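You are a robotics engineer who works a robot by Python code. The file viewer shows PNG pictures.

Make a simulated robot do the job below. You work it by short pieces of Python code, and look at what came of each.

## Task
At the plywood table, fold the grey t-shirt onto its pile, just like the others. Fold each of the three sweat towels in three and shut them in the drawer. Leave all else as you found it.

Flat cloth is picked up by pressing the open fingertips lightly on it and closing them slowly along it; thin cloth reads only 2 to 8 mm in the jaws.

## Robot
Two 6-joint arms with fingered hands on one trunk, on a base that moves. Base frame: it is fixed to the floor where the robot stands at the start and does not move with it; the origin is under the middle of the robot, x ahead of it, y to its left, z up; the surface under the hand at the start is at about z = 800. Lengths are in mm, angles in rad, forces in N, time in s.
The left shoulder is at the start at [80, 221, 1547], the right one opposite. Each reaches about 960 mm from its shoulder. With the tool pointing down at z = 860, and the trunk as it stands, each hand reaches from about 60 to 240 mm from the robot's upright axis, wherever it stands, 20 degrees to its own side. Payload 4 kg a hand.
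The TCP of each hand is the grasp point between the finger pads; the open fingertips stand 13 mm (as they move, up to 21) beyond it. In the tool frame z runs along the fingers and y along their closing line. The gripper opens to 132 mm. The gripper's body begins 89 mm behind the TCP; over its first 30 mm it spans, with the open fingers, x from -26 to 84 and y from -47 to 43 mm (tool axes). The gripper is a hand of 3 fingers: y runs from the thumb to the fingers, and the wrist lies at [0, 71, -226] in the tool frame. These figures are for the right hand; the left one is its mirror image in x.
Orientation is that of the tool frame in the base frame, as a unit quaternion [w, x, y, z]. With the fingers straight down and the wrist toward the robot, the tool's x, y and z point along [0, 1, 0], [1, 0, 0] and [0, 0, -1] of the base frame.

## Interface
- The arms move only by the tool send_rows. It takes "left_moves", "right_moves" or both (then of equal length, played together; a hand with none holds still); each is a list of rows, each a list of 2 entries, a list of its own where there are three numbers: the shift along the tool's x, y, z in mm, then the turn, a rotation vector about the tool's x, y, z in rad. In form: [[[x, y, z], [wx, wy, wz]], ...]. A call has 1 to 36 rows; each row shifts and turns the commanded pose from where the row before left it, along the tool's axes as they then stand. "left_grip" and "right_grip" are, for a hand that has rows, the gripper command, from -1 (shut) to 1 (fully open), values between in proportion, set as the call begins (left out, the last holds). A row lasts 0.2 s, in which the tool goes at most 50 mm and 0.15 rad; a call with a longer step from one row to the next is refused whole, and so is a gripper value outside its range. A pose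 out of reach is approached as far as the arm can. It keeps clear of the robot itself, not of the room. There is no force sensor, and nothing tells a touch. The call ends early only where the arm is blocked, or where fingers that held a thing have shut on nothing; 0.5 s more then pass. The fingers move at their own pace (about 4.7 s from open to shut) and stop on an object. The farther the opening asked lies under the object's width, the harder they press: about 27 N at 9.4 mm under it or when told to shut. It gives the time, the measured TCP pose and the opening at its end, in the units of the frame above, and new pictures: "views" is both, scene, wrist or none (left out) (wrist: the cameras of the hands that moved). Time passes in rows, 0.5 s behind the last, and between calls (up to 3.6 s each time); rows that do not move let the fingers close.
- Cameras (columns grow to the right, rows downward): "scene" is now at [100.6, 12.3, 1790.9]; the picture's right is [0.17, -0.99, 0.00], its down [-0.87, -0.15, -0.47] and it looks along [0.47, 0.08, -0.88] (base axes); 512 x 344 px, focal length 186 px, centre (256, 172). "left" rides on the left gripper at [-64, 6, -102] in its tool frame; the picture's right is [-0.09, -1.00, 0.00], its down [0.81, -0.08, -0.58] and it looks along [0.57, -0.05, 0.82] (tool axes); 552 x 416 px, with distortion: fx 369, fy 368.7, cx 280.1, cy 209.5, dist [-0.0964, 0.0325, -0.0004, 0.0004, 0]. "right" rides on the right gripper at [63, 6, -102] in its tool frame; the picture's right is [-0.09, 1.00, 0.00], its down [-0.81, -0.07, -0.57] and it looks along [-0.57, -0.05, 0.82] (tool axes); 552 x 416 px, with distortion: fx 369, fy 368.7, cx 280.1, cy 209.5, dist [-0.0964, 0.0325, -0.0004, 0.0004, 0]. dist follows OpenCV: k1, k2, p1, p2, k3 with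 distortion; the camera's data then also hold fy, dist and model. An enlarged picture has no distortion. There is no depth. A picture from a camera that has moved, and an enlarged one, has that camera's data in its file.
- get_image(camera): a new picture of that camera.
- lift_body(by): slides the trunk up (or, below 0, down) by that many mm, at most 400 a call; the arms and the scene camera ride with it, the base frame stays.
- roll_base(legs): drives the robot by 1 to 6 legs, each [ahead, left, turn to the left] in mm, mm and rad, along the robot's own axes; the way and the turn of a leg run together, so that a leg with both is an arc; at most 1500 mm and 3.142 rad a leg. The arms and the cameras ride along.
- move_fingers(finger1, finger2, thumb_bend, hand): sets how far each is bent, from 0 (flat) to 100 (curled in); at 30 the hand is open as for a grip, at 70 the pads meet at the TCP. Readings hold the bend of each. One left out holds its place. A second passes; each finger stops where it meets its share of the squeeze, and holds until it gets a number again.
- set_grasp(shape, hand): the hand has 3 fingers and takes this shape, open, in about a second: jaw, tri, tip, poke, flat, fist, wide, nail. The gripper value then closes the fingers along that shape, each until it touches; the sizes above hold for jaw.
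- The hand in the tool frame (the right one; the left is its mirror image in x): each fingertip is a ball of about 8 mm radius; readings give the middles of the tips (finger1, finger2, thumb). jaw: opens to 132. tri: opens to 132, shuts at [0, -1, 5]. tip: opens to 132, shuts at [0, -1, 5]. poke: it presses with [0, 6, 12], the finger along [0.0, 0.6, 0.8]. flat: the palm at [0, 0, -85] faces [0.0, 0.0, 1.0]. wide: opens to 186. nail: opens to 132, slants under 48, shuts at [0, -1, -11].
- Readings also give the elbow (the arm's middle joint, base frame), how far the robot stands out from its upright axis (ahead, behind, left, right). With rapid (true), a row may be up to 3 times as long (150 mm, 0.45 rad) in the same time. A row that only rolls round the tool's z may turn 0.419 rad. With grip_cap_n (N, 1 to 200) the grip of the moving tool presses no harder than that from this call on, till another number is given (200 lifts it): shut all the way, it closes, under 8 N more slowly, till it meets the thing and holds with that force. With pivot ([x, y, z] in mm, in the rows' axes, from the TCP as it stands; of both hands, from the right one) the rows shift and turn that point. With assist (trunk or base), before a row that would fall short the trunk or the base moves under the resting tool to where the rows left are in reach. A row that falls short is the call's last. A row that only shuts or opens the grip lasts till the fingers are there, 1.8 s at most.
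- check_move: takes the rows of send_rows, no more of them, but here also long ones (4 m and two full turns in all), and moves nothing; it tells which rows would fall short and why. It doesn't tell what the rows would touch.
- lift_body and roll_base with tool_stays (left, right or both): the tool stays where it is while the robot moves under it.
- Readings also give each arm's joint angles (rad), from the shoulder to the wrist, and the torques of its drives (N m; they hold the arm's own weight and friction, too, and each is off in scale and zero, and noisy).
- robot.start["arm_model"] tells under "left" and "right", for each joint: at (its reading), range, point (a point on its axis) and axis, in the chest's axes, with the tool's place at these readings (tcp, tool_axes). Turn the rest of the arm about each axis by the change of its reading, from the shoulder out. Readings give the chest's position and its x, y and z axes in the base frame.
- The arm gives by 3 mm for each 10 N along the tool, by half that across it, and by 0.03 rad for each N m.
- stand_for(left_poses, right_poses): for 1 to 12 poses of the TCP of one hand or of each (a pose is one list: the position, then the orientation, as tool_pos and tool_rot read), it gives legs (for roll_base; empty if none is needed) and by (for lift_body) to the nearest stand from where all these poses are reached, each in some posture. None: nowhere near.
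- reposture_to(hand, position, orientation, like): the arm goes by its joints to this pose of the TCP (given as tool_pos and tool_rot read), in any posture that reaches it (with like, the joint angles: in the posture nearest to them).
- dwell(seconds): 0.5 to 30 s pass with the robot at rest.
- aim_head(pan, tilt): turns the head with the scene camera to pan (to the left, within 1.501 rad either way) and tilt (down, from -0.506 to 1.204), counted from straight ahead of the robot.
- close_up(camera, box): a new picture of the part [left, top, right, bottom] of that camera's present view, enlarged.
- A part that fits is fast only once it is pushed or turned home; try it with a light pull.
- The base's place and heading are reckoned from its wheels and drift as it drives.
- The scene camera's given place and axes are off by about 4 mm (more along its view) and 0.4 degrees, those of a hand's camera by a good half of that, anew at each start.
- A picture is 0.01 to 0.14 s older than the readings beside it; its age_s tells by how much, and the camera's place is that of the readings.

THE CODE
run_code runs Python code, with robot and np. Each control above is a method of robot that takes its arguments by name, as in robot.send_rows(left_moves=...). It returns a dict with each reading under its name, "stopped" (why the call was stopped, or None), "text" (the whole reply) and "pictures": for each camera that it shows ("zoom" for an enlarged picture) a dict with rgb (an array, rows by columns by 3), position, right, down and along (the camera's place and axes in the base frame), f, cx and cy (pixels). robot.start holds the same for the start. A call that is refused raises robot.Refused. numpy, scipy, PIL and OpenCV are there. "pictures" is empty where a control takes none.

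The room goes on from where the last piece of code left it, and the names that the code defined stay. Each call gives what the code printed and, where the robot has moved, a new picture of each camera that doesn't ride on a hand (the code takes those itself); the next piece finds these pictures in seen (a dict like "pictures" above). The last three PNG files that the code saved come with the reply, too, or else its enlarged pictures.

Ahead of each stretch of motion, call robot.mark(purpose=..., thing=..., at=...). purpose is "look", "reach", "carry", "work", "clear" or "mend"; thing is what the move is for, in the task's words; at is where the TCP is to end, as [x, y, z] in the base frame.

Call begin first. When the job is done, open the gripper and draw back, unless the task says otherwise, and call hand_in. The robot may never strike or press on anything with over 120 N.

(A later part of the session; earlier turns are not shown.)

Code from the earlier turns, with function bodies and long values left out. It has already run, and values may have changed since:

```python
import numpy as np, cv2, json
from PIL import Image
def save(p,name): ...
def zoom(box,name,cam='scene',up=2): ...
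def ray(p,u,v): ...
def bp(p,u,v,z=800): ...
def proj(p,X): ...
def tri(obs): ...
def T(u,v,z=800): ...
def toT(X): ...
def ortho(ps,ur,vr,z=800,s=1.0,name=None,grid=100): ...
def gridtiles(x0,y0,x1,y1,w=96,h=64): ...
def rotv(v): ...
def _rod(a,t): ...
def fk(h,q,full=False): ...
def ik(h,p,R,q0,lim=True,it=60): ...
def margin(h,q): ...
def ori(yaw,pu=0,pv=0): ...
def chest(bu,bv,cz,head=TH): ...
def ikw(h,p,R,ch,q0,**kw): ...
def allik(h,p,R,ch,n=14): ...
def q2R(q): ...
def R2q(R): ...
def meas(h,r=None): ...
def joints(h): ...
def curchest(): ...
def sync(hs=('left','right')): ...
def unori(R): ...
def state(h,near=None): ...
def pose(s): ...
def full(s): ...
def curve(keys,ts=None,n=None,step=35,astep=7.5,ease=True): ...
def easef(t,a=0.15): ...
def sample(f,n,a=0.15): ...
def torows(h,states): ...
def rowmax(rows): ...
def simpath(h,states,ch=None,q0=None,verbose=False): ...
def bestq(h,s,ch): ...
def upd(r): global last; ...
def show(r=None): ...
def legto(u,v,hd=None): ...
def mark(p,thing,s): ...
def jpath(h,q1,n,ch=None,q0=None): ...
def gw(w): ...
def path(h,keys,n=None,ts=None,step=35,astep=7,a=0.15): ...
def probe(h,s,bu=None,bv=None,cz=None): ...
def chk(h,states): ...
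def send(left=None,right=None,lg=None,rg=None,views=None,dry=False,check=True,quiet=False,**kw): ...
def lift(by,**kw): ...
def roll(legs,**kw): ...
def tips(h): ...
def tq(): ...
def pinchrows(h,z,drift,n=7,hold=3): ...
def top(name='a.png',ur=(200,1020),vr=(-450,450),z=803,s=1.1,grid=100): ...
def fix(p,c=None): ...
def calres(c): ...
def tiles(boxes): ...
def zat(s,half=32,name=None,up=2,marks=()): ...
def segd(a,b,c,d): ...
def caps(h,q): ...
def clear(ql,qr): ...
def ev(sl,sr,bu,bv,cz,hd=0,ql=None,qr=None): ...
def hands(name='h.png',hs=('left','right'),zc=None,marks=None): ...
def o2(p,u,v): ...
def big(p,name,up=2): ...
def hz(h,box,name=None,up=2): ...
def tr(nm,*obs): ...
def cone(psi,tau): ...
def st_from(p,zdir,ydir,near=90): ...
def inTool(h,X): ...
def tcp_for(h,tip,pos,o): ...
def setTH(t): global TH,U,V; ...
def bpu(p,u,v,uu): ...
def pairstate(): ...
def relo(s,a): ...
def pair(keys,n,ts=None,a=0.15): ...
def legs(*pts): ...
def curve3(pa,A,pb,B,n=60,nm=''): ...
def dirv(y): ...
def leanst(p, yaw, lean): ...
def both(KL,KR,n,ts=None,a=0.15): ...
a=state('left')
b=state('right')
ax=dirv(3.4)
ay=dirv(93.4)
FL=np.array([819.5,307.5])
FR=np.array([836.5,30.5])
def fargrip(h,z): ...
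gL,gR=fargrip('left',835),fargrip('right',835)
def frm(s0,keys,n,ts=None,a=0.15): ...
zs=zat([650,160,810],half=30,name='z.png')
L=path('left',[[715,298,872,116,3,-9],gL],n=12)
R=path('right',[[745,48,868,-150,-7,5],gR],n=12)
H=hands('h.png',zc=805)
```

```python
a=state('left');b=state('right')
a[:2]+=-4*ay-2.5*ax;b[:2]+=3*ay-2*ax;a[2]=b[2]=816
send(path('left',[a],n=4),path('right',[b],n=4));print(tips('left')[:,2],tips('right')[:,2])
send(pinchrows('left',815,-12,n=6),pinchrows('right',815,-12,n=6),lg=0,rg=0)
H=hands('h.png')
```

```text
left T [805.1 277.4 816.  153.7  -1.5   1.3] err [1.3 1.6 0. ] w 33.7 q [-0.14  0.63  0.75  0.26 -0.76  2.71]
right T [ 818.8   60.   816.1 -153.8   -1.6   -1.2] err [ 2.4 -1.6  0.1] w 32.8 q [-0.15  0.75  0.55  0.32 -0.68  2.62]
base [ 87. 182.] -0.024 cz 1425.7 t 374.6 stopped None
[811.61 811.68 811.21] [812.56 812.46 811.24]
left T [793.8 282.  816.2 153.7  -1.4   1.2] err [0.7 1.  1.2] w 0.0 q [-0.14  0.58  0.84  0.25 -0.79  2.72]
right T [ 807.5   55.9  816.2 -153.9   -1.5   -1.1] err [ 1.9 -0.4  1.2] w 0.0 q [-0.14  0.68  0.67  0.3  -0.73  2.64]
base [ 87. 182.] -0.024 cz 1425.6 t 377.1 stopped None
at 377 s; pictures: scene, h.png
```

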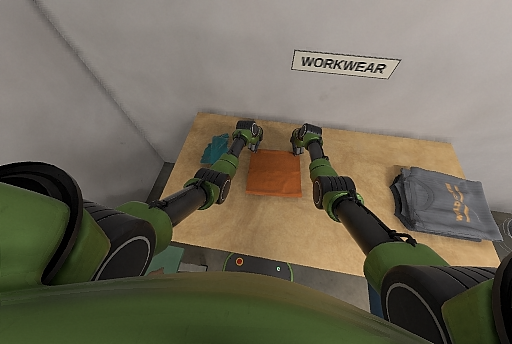

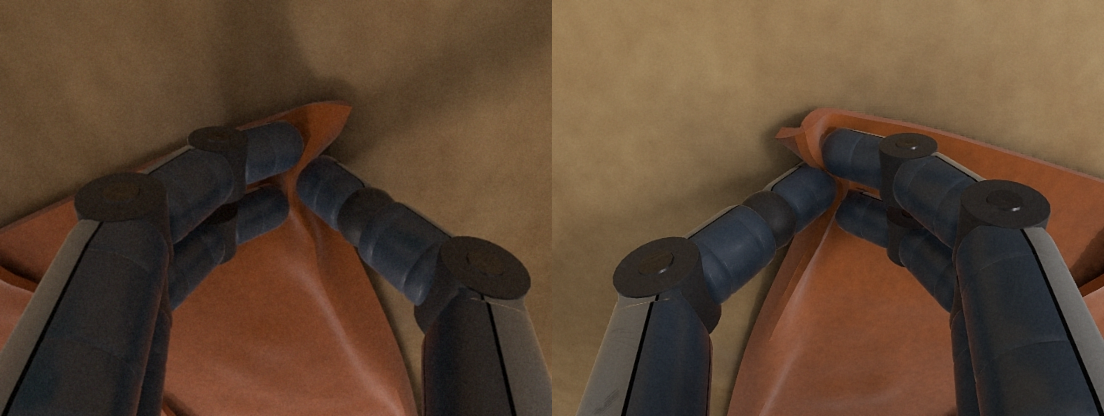

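```python
sync();c,an,sep=pairstate();print(c,an,sep)
def X(x): return [827.7-x*0.998,170.5-0.063*x]
K=[X(88)+[864,3.6,228, 150,6,1,-156,6,-1],X(157)+[900,3.6,230, 150,14,1,-155,14,-1],X(212)+[872,3.6,230, 150,22,1,-154,22,-1],X(256)+[838,3.6,230, 150,28,1,-153,28,-1]]
L,R=pair(K,16)
send(L,R,dry=True)
mark('work','orange sweat towel',K[-1][:3])
send(L,R)
H=hands('h.png');S=top('a.png',ur=(430,900),vr=(-100,400),z=808,s=1.8,grid=50)
```

```text
[800.62 168.94 816.2 ] 3.4716343688857068 226.5809568344171
left 16 rows max [21.58  0.05] {'q': array([-0.41, -0.32,  1.86, -0.31, -0.43,  3.  ]), 'margin': array([1.46, 0.83, 0.68, 2.55, 1.05, 0.  ]), 'err': np.float64(0.2159), 'elbow': 1049, 'dq': np.float64(0.16)}
right 16 rows max [21.58  0.05] {'q': array([-0.19, -0.31,  1.85,  0.45, -0.44,  2.39]), 'margin': array([1.68, 0.84, 0.65, 2.41, 1.05, 0.31]), 'err': np.float64(0.0003), 'elbow': 1049, 'dq': np.float64(0.19)}
left hand would fall short: row 14, 16 (row 14: joint 6 at its end (1 is at the shoulder); short by 11.0 mm and 0.017 rad; another posture of the arm reaches the last pose; with assist the robot looks for a place from which the rows are in reach)
left hand would fall short: row 14, 16 (row 14: joint 6 at its end (1 is at the shoulder); short by 11.0 mm and 0.017 rad; another posture of the arm reaches the last pose; with assist the robot looks for a place from which the rows are in reach)
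Traceback (most recent call last):
  File "code133", line 7, in <module>
    send(L,R)
    ~~~~^^^^^
  File "code15", line 14, in send
    if bad and not dry: raise RuntimeError('would fall short')
                        ^^^^^^^^^^^^^^^^^^^^^^^^^^^^^^^^^^^^^^
RuntimeError: would fall short
at 377 s; pictures: scene
```

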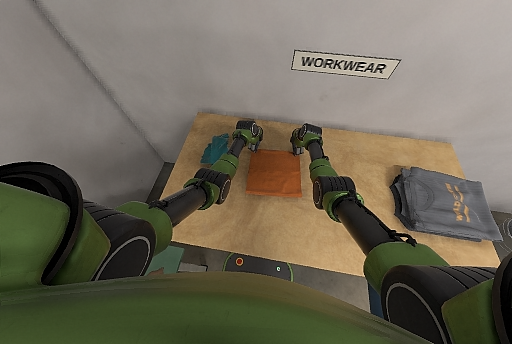

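```python
K=[X(88)+[864,3.6,228, 149,6,-1,-156,6,-1],X(157)+[900,3.6,230, 148,14,-4,-155,14,-1],X(212)+[872,3.6,230, 147,21,-7,-154,22,-1],X(256)+[838,3.6,230, 146,27,-10,-153,28,-1]]
L,R=pair(K,16)
send(L,R,dry=True)
mark('work','orange sweat towel',K[-1][:3])
send(L,R)
H=hands('h.png');S=top('a.png',ur=(430,900),vr=(-100,400),z=808,s=1.8,grid=50)
```

```text
left 16 rows max [21.58  0.04] {'q': array([-0.24, -0.35,  1.86,  0.52, -0.37,  2.46]), 'margin': array([1.63, 0.8 , 0.68, 2.34, 1.06, 0.23]), 'err': np.float64(0.0001), 'elbow': 1049, 'dq': np.float64(0.16)}
right 16 rows max [21.58  0.05] {'q': array([-0.19, -0.31,  1.85,  0.45, -0.44,  2.39]), 'margin': array([1.68, 0.84, 0.65, 2.41, 1.05, 0.31]), 'err': np.float64(0.0003), 'elbow': 1049, 'dq': np.float64(0.19)}
every row is in reach
left T [564.3 269.3 838.1 149.9  27.   -8.3] err [-0.7  0.1  0.1] w 0.0 q [-0.25 -0.35  1.87  0.49 -0.38  2.5 ]
right T [ 578.4   38.6  837.7 -149.4   27.7    0.8] err [-1.1 -1.  -0.3] w 0.0 q [-0.19 -0.32  1.86  0.45 -0.45  2.39]
base [ 87. 182.] -0.024 cz 1425.6 t 381.1 stopped None
at 381 s; pictures: scene, h.png, a.png
```

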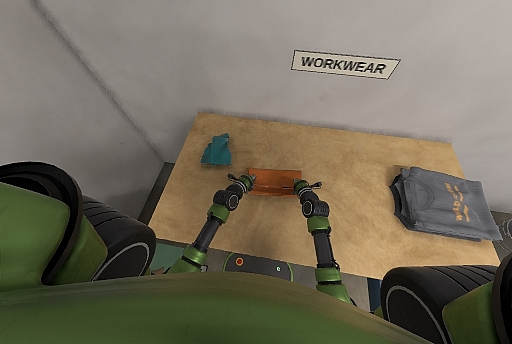

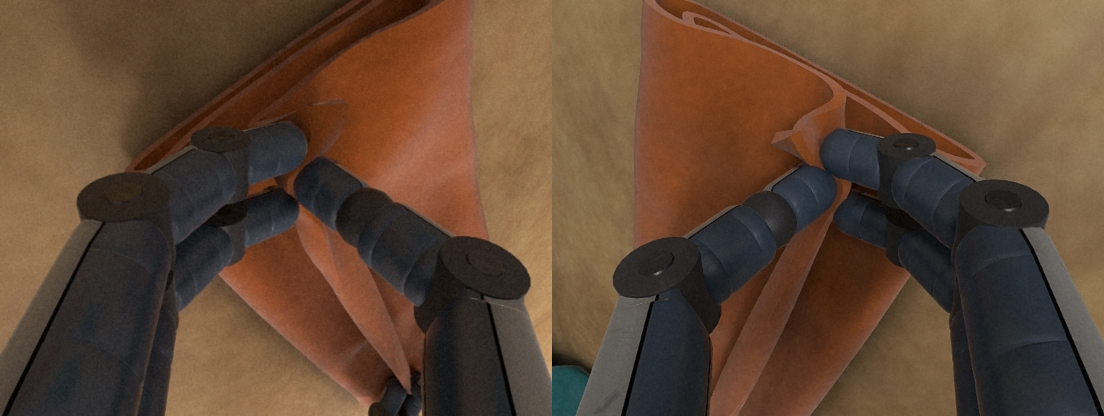

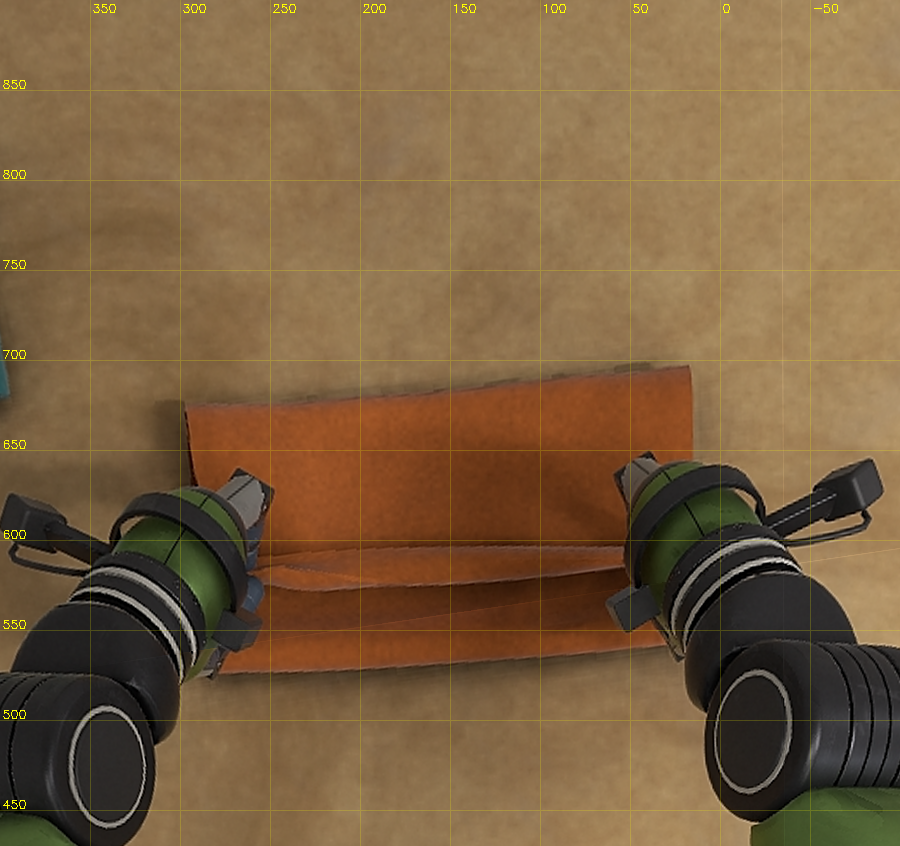

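```python
a=hz('left',[260,0,480,160]);b=hz('right',[70,0,290,160])
im=np.hstack([a['rgb'],b['rgb']]);Image.fromarray(im).resize((im.shape[1]*3//2,im.shape[0]*3//2),Image.LANCZOS).save('h.png')
print(im.shape)
```

```text
(417, 1104, 3)
at 381 s; pictures: h.png
```

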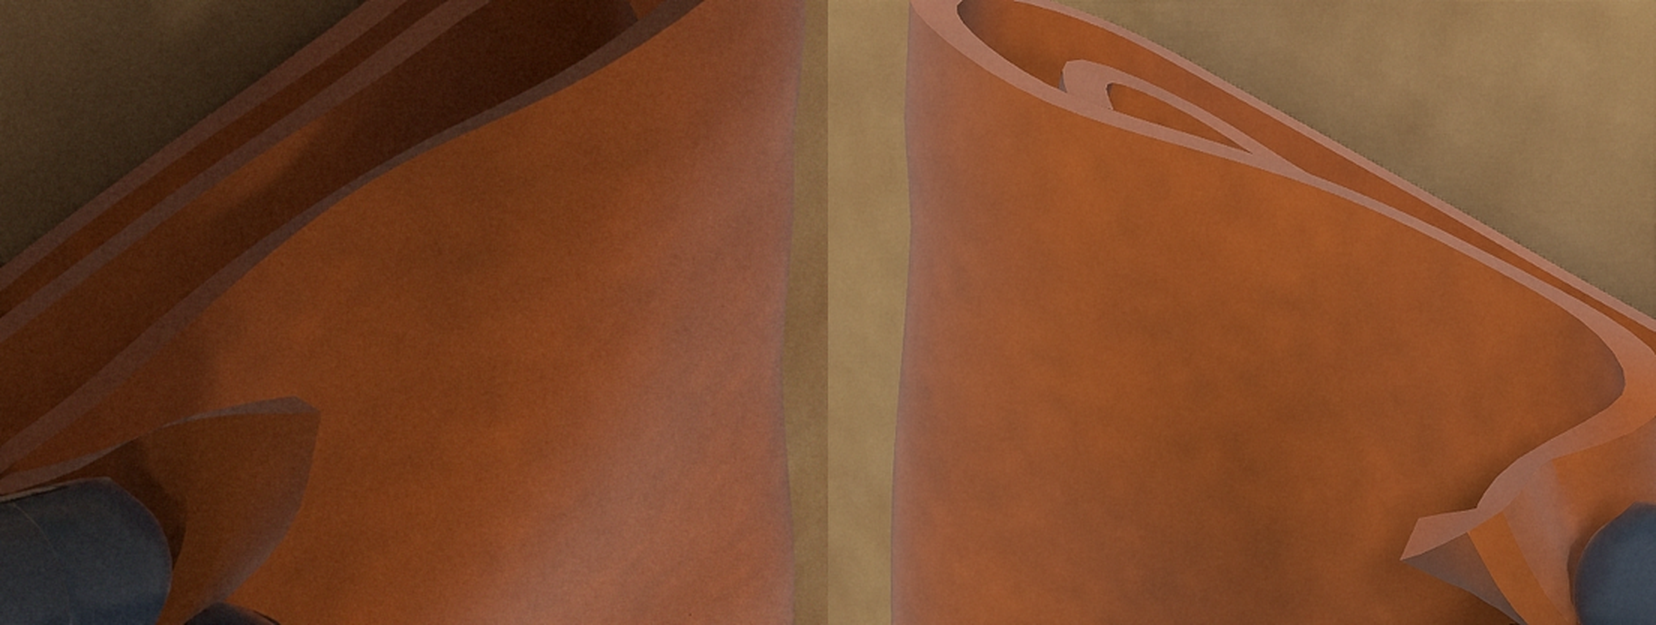

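```python
a=state('left');b=state('right')
a2=a+[-9,0,-1,0,0,0];b2=b+[-16,0,-1,0,0,0]
send(path('left',[a2],n=3),path('right',[b2],n=3),quiet=True)
mark('clear','orange sweat towel',a2+[0,0,40,0,0,0])
offs=[[-2,0,0],[-5,0,1],[-8,0,2],[-11,0,4],[-13,0,8],[-13,0,16],[-10,0,26],[-4,0,36]]
L=[a2+np.r_[o,0,0,0] for o in offs];R=[b2+np.r_[o,0,0,0] for o in offs]
send(L,R,lg=44,rg=44)
H=hands('h.png');S=top('a.png',ur=(430,800),vr=(-100,400),z=815,s=1.8,grid=50)
```

```text
left T [552.1 269.3 872.3 150.   27.1  -8.2] err [ 0.1  0.1 -0.7] w 44.5 q [-0.26 -0.39  2.    0.37 -0.45  2.62]
right T [ 558.5   38.3  871.8 -149.4   27.7    0.8] err [-0.9 -1.3 -1.2] w 44.8 q [-0.2  -0.38  2.    0.36 -0.52  2.49]
base [ 87. 182.] -0.024 cz 1425.6 t 384.3 stopped None
at 384 s; pictures: scene, h.png, a.png
```

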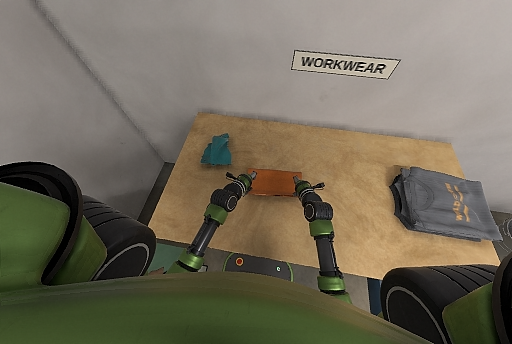

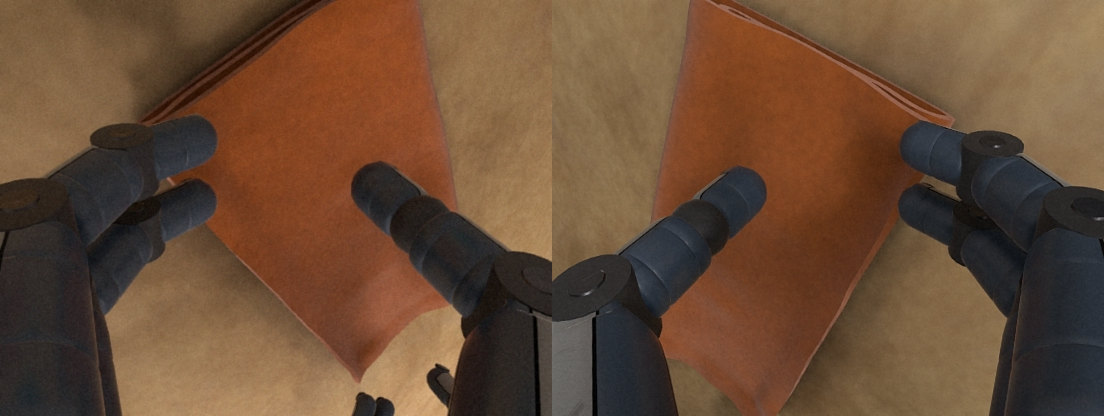

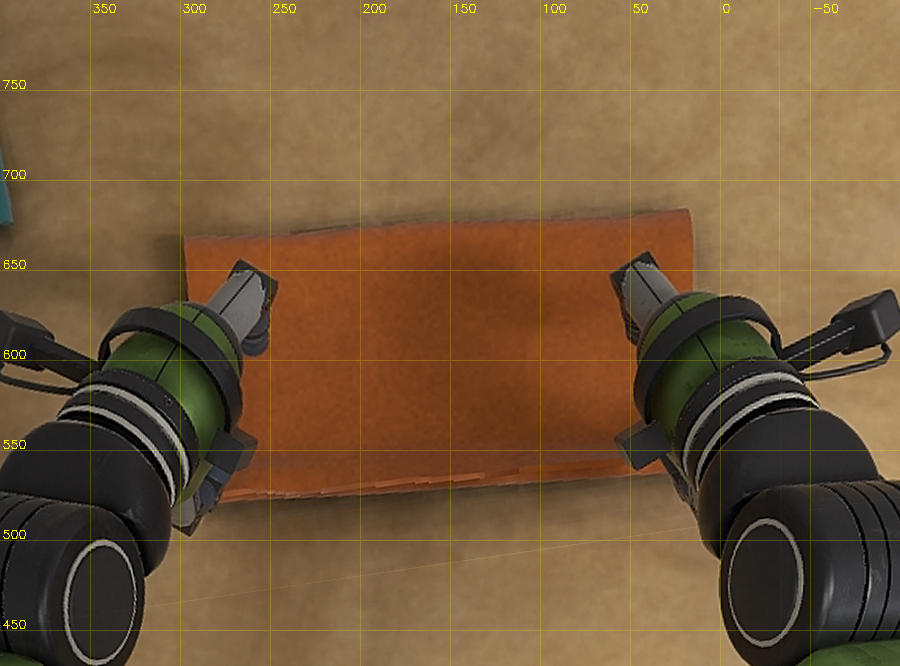

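```python
gL=np.array([657,258,820,154,-9.5,4.3]);gR=np.array([669,57,820,-149,-9,-5.5])
up=np.array([0,0,22,0,0,0])
L=path('left',[[625,262,868,152,6,-1],gL+up],n=10);R=path('right',[[635,50,868,-149,6,-3],gR+up],n=10)
send(L,R,dry=True)
print(simpath('left',[gL],q0=simpath('left',L)['q']))
mark('reach','orange sweat towel',gL)
send(L,R)
H=hands('h.png',zc=805);print(tips('left'),tips('right'))
```

```text
left 10 rows max [15.97  0.08] {'q': array([-0.25,  0.27,  1.41,  0.11, -1.18,  2.94]), 'margin': array([1.62, 0.79, 0.58, 2.5 , 0.83, 0.06]), 'err': np.float64(0.0001), 'elbow': 1049, 'dq': np.float64(0.12)}
right 10 rows max [16.09  0.08] {'q': array([-0.2 ,  0.31,  1.36,  0.19, -1.19,  2.75]), 'margin': array([1.67, 0.81, 0.58, 2.53, 0.81, 0.25]), 'err': np.float64(0.0001), 'elbow': 1049, 'dq': np.float64(0.11)}
every row is in reach
{'q': array([-0.25,  0.27,  1.35,  0.11, -1.12,  2.93]), 'margin': array([1.62, 1.42, 1.22, 2.75, 0.89, 0.07]), 'err': np.float64(0.0), 'elbow': 1075, 'dq': np.float64(0.07)}
left T [656.5 258.6 841.1 154.   -9.9   4.2] err [-0.5  0.6 -0.9] w 44.5 q [-0.25  0.26  1.44  0.1  -1.19  2.95]
right T [ 667.6   56.4  840.3 -149.    -9.2   -5.3] err [-1.4 -0.6 -1.7] w 44.8 q [-0.19  0.29  1.4   0.19 -1.2   2.75]
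base [ 87. 182.] -0.024 cz 1425.6 t 386.9 stopped None
[[634.41 283.17 841.61]
 [623.77 261.1  841.72]
 [683.34 245.84 831.89]] [[647.65  30.07 841.23]
 [634.87  51.21 840.4 ]
 [693.    71.83 830.65]]
at 387 s; pictures: scene, h.png
```

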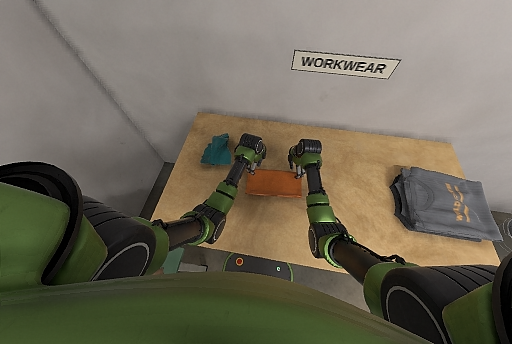

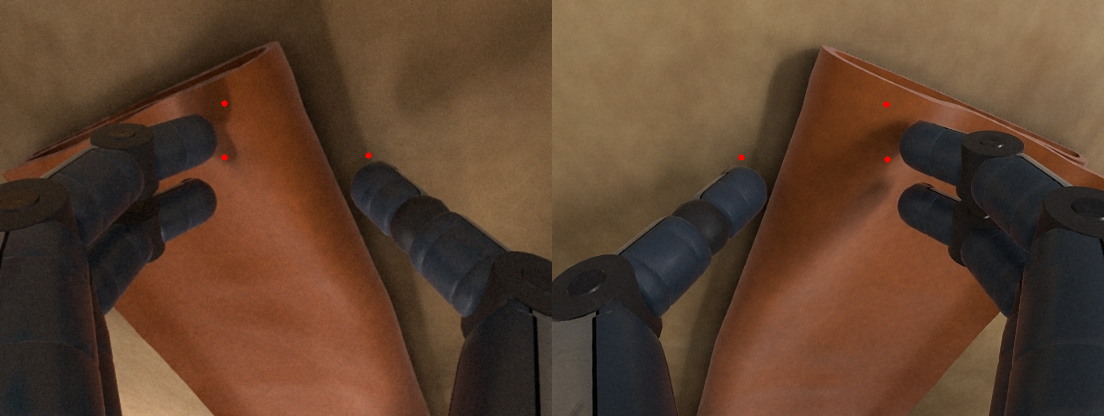

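```python
a=hz('left',[120,20,310,160]);b=hz('right',[250,20,440,160])
im=np.hstack([a['rgb'],b['rgb']]);Image.fromarray(im).resize((im.shape[1]*3//2,im.shape[0]*3//2),Image.LANCZOS).save('h.png')
zs=zat([600,160,815],half=24,name='z.png')
```

```text
at 387 s; pictures: h.png, z.png
```

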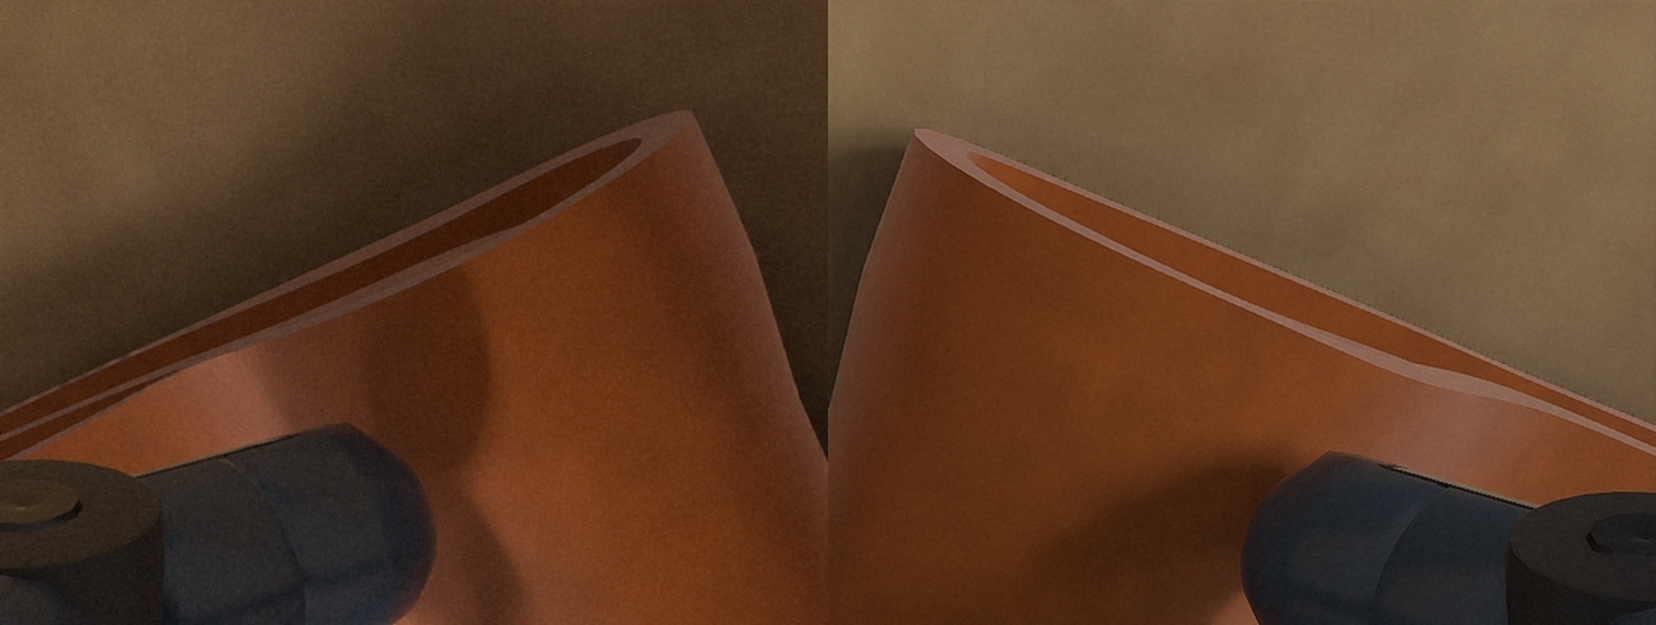

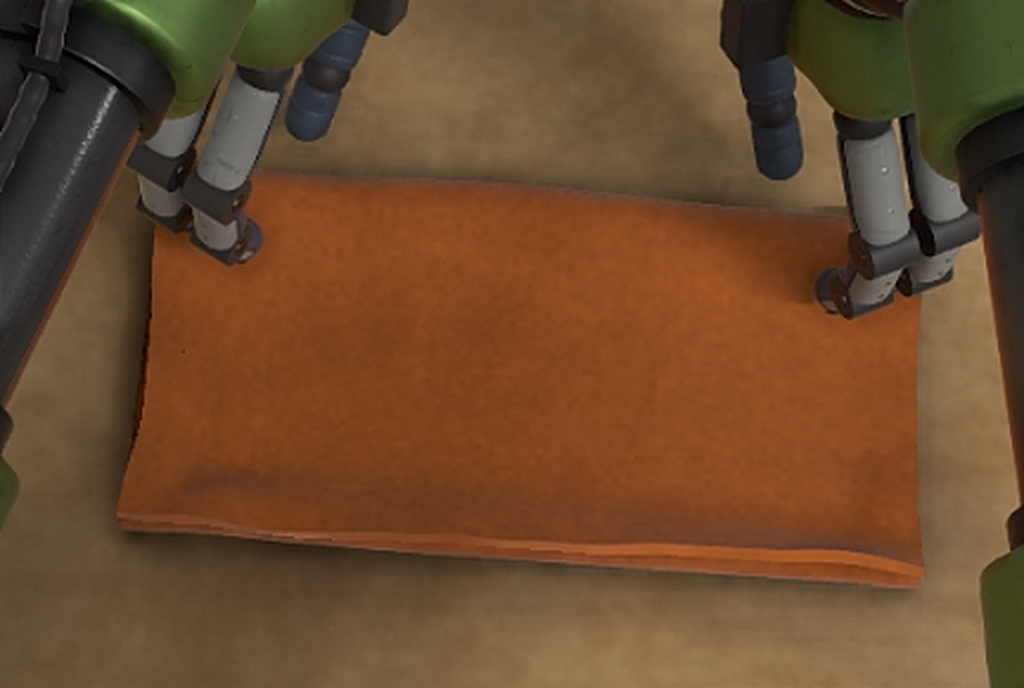

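```python
a=state('left');b=state('right');a[2]=b[2]=820.5;a[0]-=1;b[0]-=1
send(path('left',[a],n=4),path('right',[b],n=4));print(tips('left')[:,2],tips('right')[:,2])
send(pinchrows('left',821,-12,n=6,hold=4),pinchrows('right',821,-12,n=6,hold=4),lg=0,rg=0)
H=hands('h.png');tq()
```

```text
left T [655.9 258.3 819.9 154.1  -9.8   4.3] err [-0.1  0.3 -0.6] w 44.4 q [-0.25  0.26  1.38  0.1  -1.13  2.94]
right T [ 667.4   56.5  820.3 -149.    -9.    -5.3] err [-0.6 -0.5 -0.2] w 44.7 q [-0.19  0.29  1.33  0.2  -1.14  2.74]
base [ 87. 182.] -0.024 cz 1425.7 t 388.4 stopped None
[820.4  820.47 810.72] [821.16 820.31 810.73]
left T [644.6 263.1 821.4 154.1  -9.9   4.2] err [-0.7 -0.2  0.4] w 3.4 q [-0.25  0.23  1.42  0.11 -1.15  2.94]
right T [ 656.1   50.2  820.9 -149.    -9.3   -5.4] err [-1.6 -0.6 -0.1] w 4.9 q [-0.18  0.26  1.38  0.2  -1.16  2.73]
base [ 87. 182.] -0.024 cz 1425.7 t 390.9 stopped None
   tq [1.16, 10.77, 1.14, 6.93, 0.07, 0.6, -0.58] [0.62, 10.07, -0.37, 6.63, -0.15, 0.62, -0.39] 
   tipz [818.3  817.15 815.43] [818.74 818.19 814.74] [69.0, 69.0, 68.0] [69.0, 68.0, 69.0]
at 391 s; pictures: scene, h.png
```

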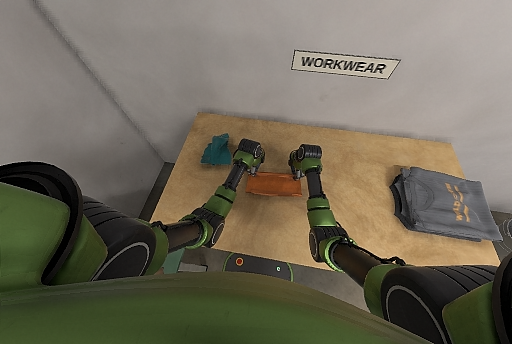

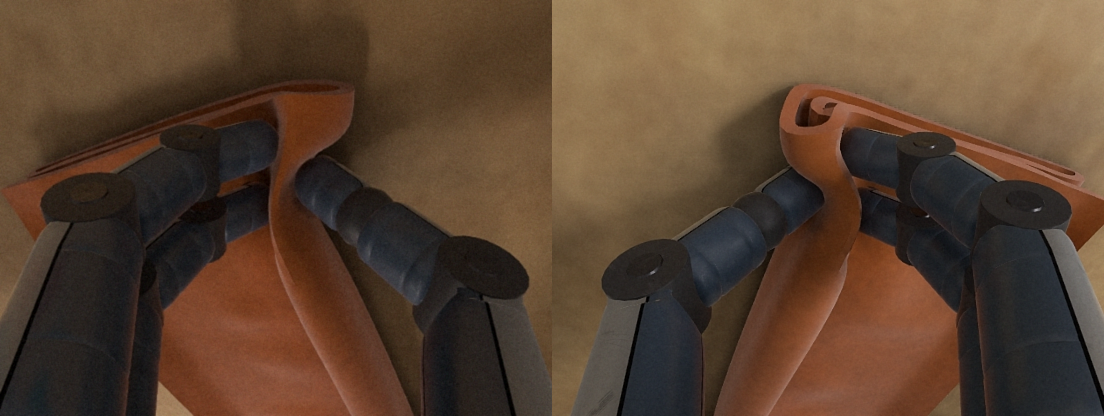

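```python
sync();c,an,sep=pairstate();print(c,an,sep)
K=[[632,158,880,2.5,213, 148,-2,2,-150,-2,-2],[580,170,985,0,211, 145,12,0,-145,12,0]]
L,R=pair(K,12)
send(L,R,dry=True)
mark('carry','orange sweat towel',[580,170,985])
send(L,R)
H=hands('h.png');zs=zat([580,170,910],half=32,name='z.png')
```

```text
[650.31 156.65 821.15] 3.095985794390192 213.217822894804
left 12 rows max [17.43  0.04] {'q': array([-0.24, -0.08,  2.2 ,  0.2 , -1.26,  2.77]), 'margin': array([1.63, 1.07, 0.37, 2.67, 0.75, 0.07]), 'err': np.float64(0.0001), 'elbow': 1049, 'dq': np.float64(0.09)}
right 12 rows max [18.29  0.04] {'q': array([-0.23, -0.07,  2.18,  0.23, -1.27,  2.73]), 'margin': array([1.64, 1.08, 0.38, 2.6 , 0.74, 0.27]), 'err': np.float64(0.0001), 'elbow': 1049, 'dq': np.float64(0.09)}
every row is in reach
left T [580.5 275.9 983.3 145.   11.8   0.1] err [ 0.5  0.4 -1.7] w 4.1 q [-0.25 -0.09  2.2   0.19 -1.26  2.77]
right T [ 579.9   63.9  983.  -145.    12.     0. ] err [-0.1 -0.6 -2. ] w 4.9 q [-0.23 -0.08  2.2   0.23 -1.26  2.73]
base [ 87. 182.] -0.024 cz 1425.6 t 393.9 stopped None
at 395 s; pictures: scene, h.png, z.png
```

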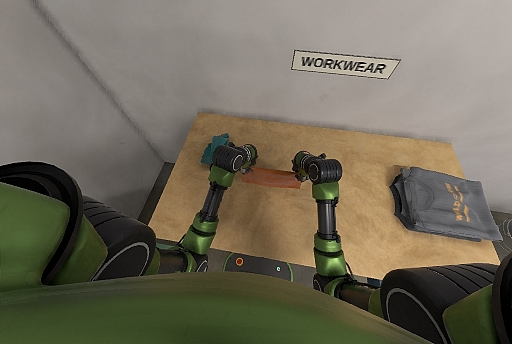

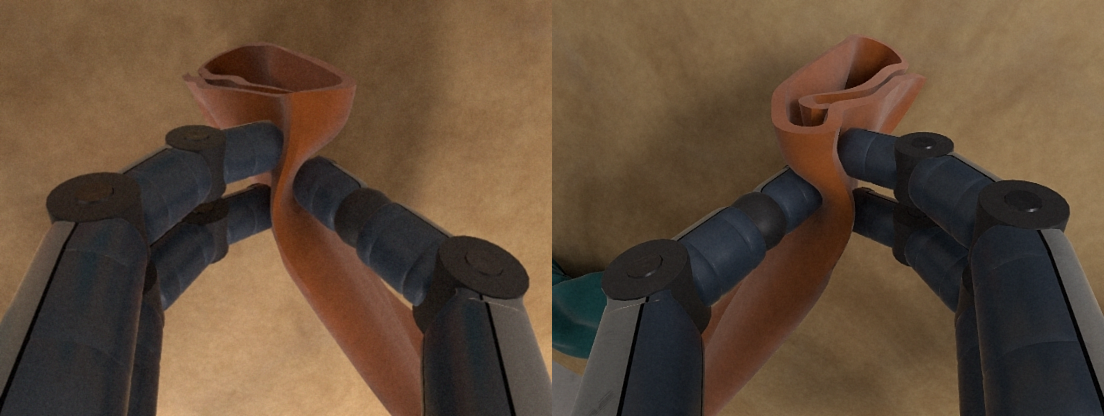

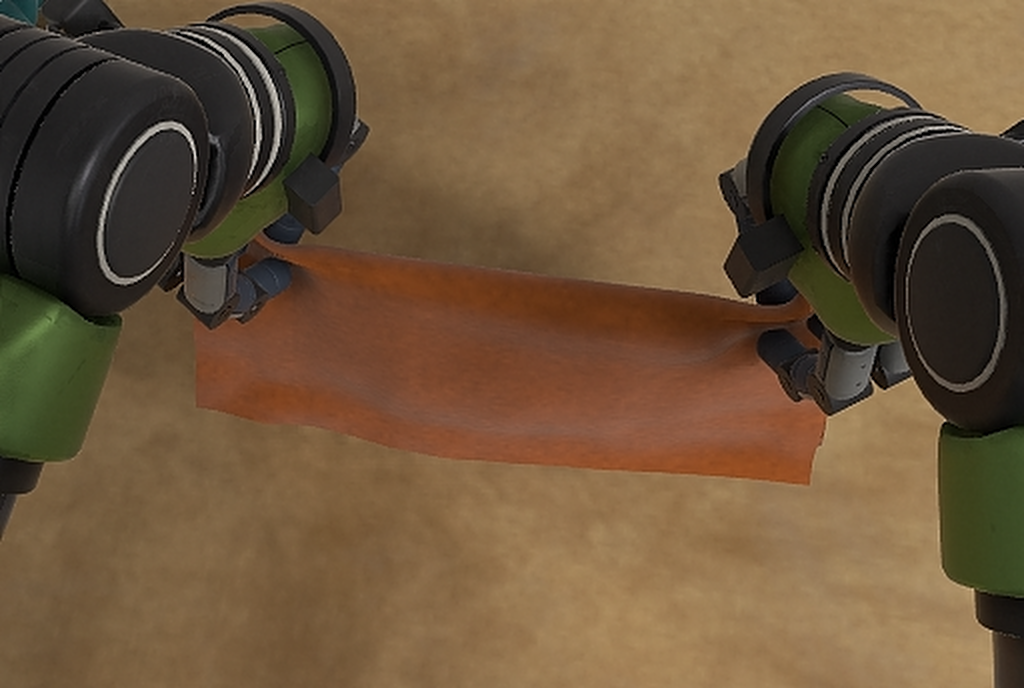

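```python
lg_=legs((-280,-120,0),(-368,-500,0));print(lg_)
mark('carry','orange sweat towel',[125,-512,985])
roll(lg_)
S=top('a.png',ur=(-150,400),vr=(-850,-200),z=760,s=1.4,grid=50)
```

```text
[[-363.39346878054124, -306.5454479826079, 0.0242], [-87.99999999999999, -379.99999999999994, 0.0]]
left T [ 120.9 -398.5  982.5  145.1   11.9    0.2] err [0. 0. 0.] w 4.1 q [-0.25 -0.09  2.21  0.19 -1.25  2.77]
right T [ 121.4 -610.4  983.1 -144.7   11.9    0. ] err [0. 0. 0.] w 4.9 q [-0.23 -0.08  2.2   0.23 -1.26  2.73]
base [-370. -500.] -0.014 cz 1425.6 t 399.6 stopped None
at 400 s; pictures: scene, a.png
```

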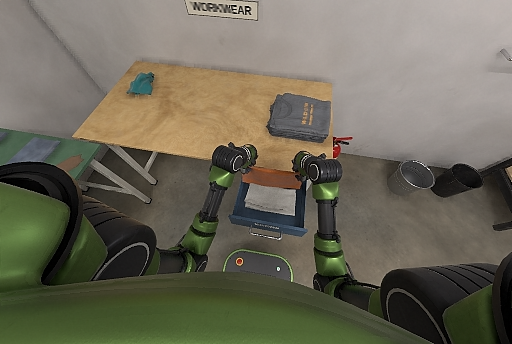

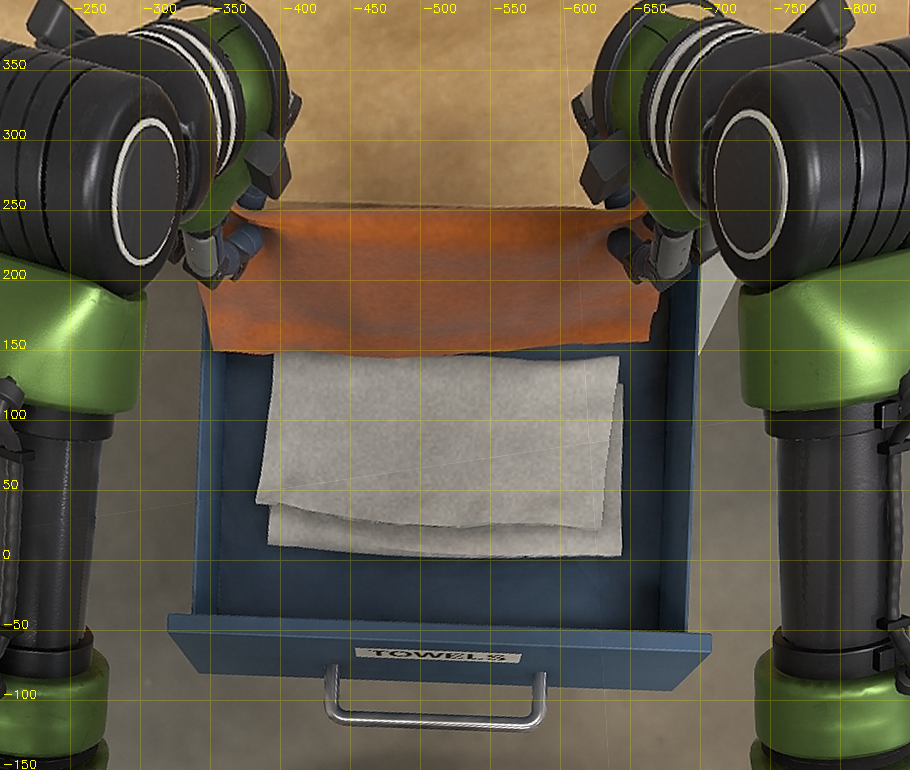

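```python
ortho(S,(-150,400),(-850,-200),z=690,s=1.4,name='a.png',grid=50)
H=hands('h.png')
print(pairstate(),state('left'),state('right'))
```

```text
(array([ 121.14, -504.44,  982.8 ]), np.float64(0.12050040871598065), np.float64(211.89471442204496)) [ 120.91 -398.49  982.5   145.13   11.94    0.16] [ 121.36 -610.38  983.1  -144.75   11.85    0.  ]
at 400 s; pictures: a.png, h.png
```

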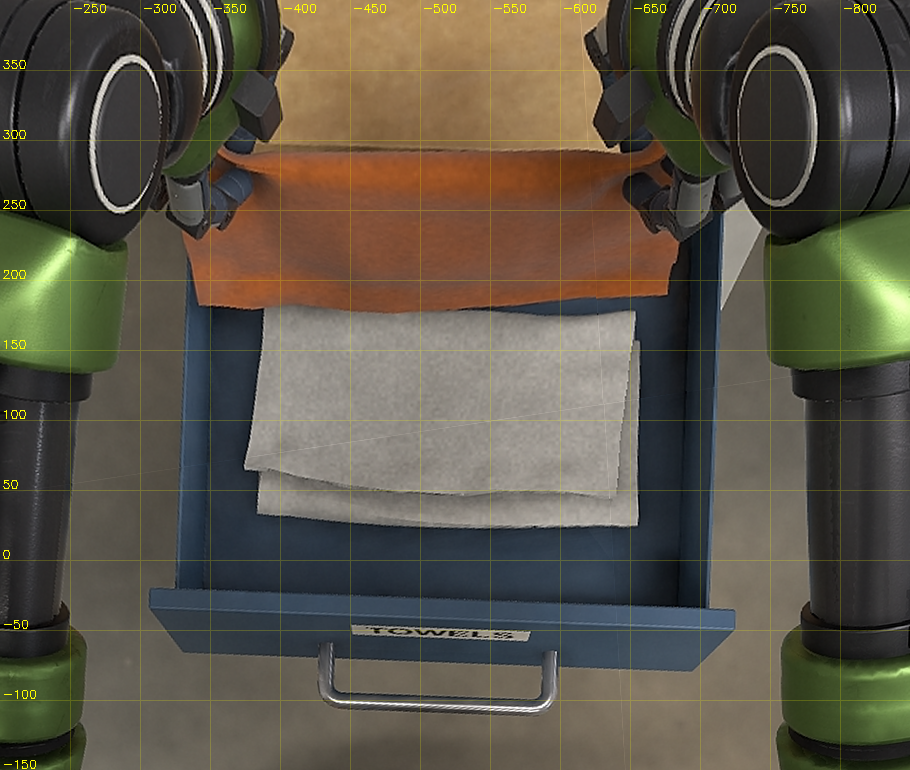

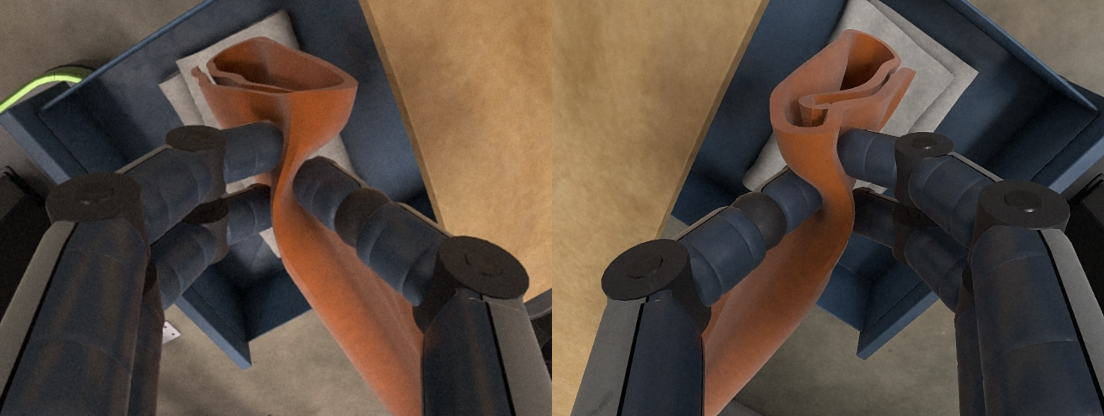

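```python
K=[[66,-514,912,-1,211, 145,10,0,-145,10,0],[30,-517,834,-1.8,211, 146,8,0,-146,8,0],[76,-518.5,776,-1.8,211, 147,7,0,-147,7,0],[122,-520,724,-1.8,211, 148,6,0,-148,6,0],[138,-520.5,714,-1.8,211, 148,6,0,-148,6,0]]
L,R=pair(K,22)
send(L,R,dry=True)
mark('carry','orange sweat towel',K[-1][:3])
send(L,R)
H=hands('h.png');S=top('a.png',ur=(-100,300),vr=(-800,-250),z=705,s=1.7,grid=50)
```

```text
left 22 rows max [20.09  0.01] {'q': array([-0.25,  0.01,  1.32,  0.34, -0.58,  2.59]), 'margin': array([1.52, 0.81, 0.37, 2.52, 0.76, 0.21]), 'err': np.float64(0.0003), 'elbow': 1000000000, 'dq': np.float64(0.08)}
right 22 rows max [20.09  0.01] {'q': array([-0.18, -0.02,  1.35,  0.38, -0.6 ,  2.53]), 'margin': array([1.6 , 0.78, 0.38, 2.48, 0.75, 0.27]), 'err': np.float64(0.0003), 'elbow': 1000000000, 'dq': np.float64(0.08)}
every row is in reach
left T [ 140.4 -417.1  714.6  145.9    6.2   -0.1] err [-0.9 -2.1  0.6] w 4.1 q [-0.26 -0.01  1.34  0.33 -0.58  2.59]
right T [ 134.5 -627.5  714.1 -149.7    6.2   -0.2] err [-0.2 -1.5  0.1] w 4.9 q [-0.18 -0.03  1.37  0.38 -0.6   2.53]
base [-370. -500.] -0.014 cz 1425.6 t 405.1 stopped None
at 405 s; pictures: scene, h.png, a.png
```

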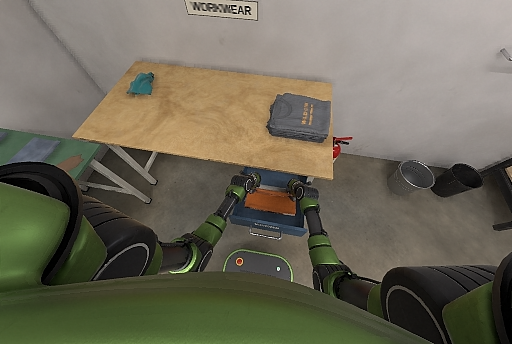

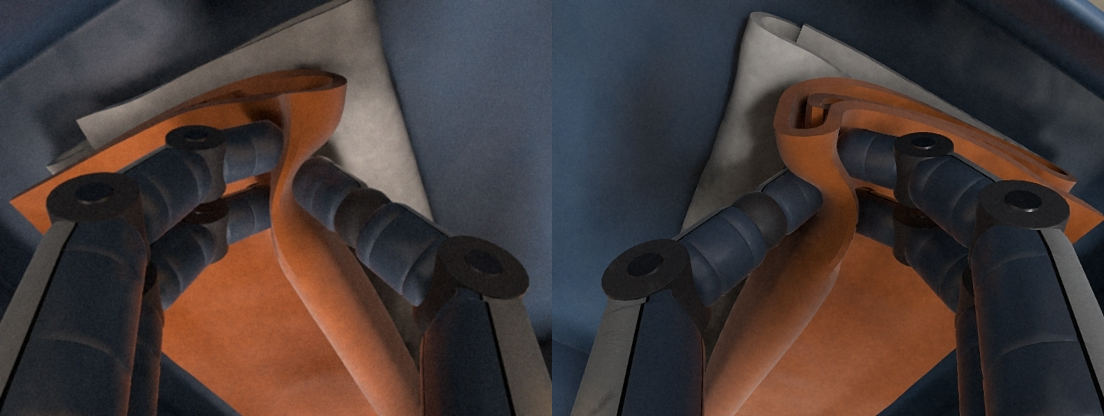

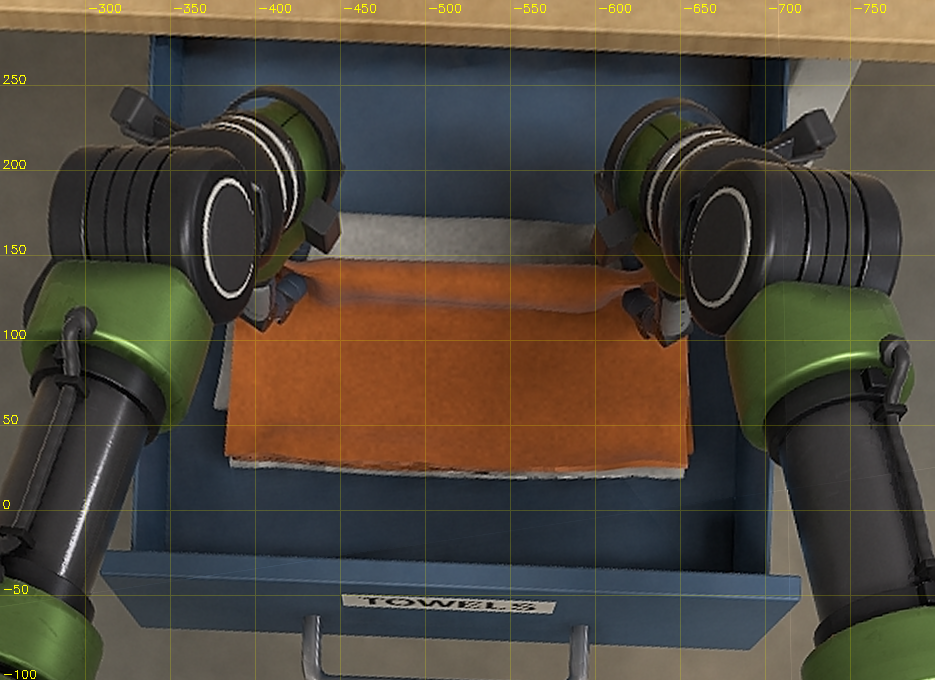

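```python
a=state('left');b=state('right')
offs=[[2,0,0],[5,0,1],[8,0,2],[11,0,4],[12,0,8],[12,0,16],[11,0,30],[8,0,55],[2,0,90],[-6,0,128],[-14,0,165],[-20,0,195],[-24,0,212],[-25,0,218]]
L=[a+np.r_[o,0,0,0] for o in offs];R=[b+np.r_[o,0,0,0] for o in offs]
mark('clear','orange sweat towel',L[-1])
send(L,R,lg=40,rg=40)
H=hands('h.png');S=top('a.png',ur=(-100,300),vr=(-800,-250),z=705,s=1.7,grid=50)
zt=zat([780,490,815],half=16,name='z.png')
```

```text
left T [ 115.1 -416.9  932.7  146.5    6.2   -0.1] err [-1.2 -1.9  0.7] w 41.0 q [-0.28 -0.08  2.07  0.17 -1.21  2.84]
right T [ 108.7 -627.7  932.2 -149.8    6.3   -0.1] err [-1.  -1.8  0.2] w 40.7 q [-0.2  -0.12  2.1   0.21 -1.22  2.78]
base [-370. -500.] -0.014 cz 1425.6 t 408.3 stopped None
at 408 s; pictures: scene, h.png, a.png, z.png
```

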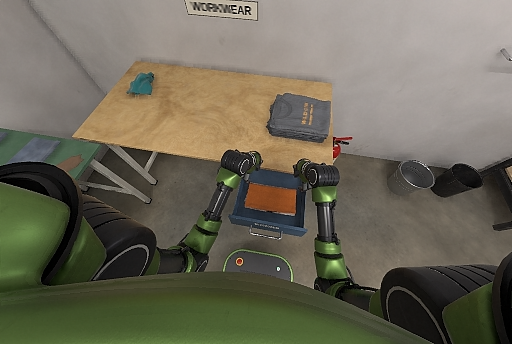

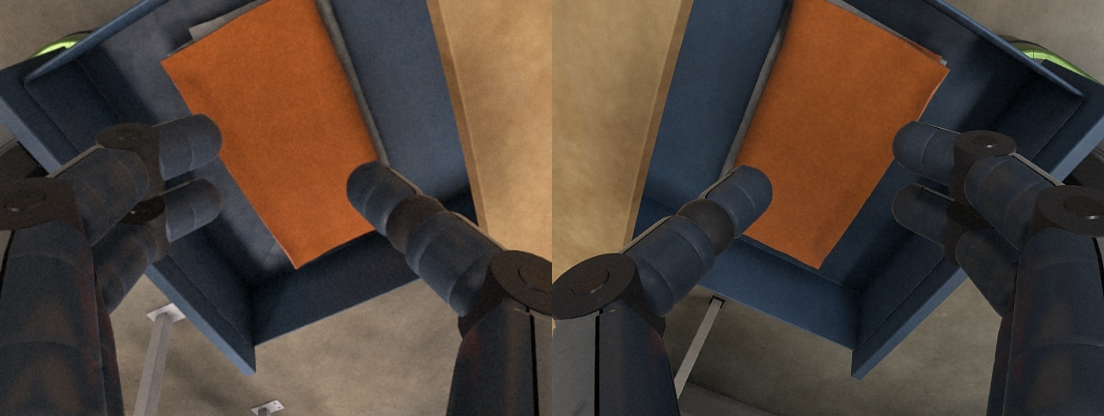

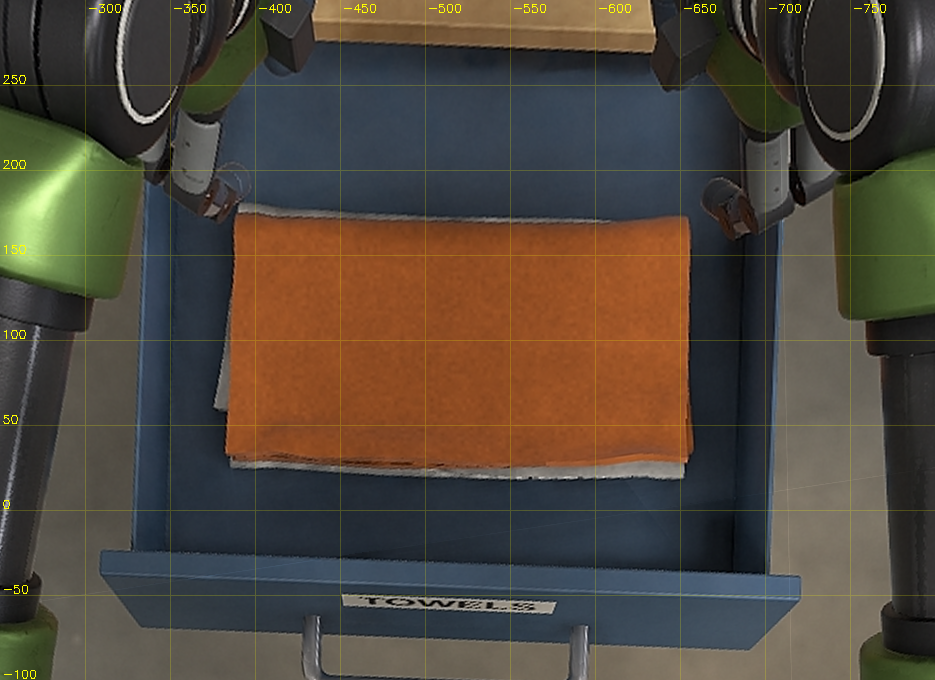

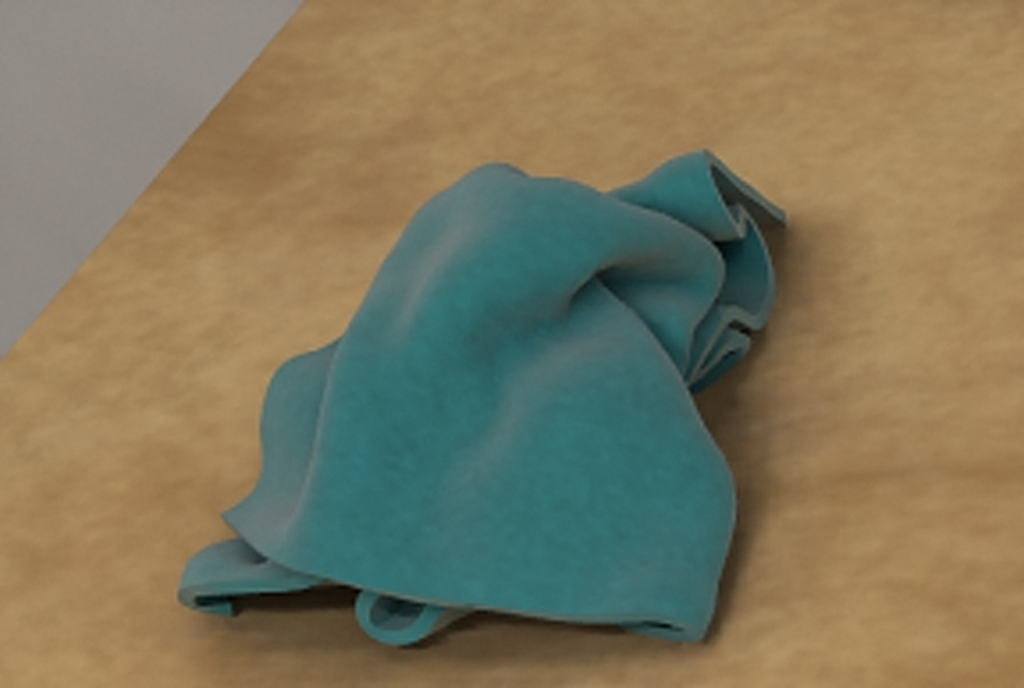

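```python
lg_=legs((-280,-120,0),(95,182,0));print(lg_)
mark('reach','teal sweat towel',[580,265,932])
roll(lg_)
S=top('a.png',ur=(200,1050),vr=(-50,750),z=803,s=1.1,grid=100)
zs=zat([780,490,815],half=22,name='z.png')
```

```text
[[87.00394418629969, 380.3972793143235, 0.01419999999999999], [375.0, 302.0, 0.0]]
left T [575.7 265.3 932.3 146.9   6.2   0. ] err [0. 0. 0.] w 41.0 q [-0.28 -0.08  2.06  0.17 -1.21  2.84]
right T [ 571.1   54.1  931.9 -149.3    6.2   -0.2] err [0. 0. 0.] w 40.7 q [-0.2  -0.11  2.09  0.22 -1.22  2.78]
base [ 86. 175.] -0.009 cz 1425.6 t 413.7 stopped None
at 414 s; pictures: scene, a.png, z.png
```

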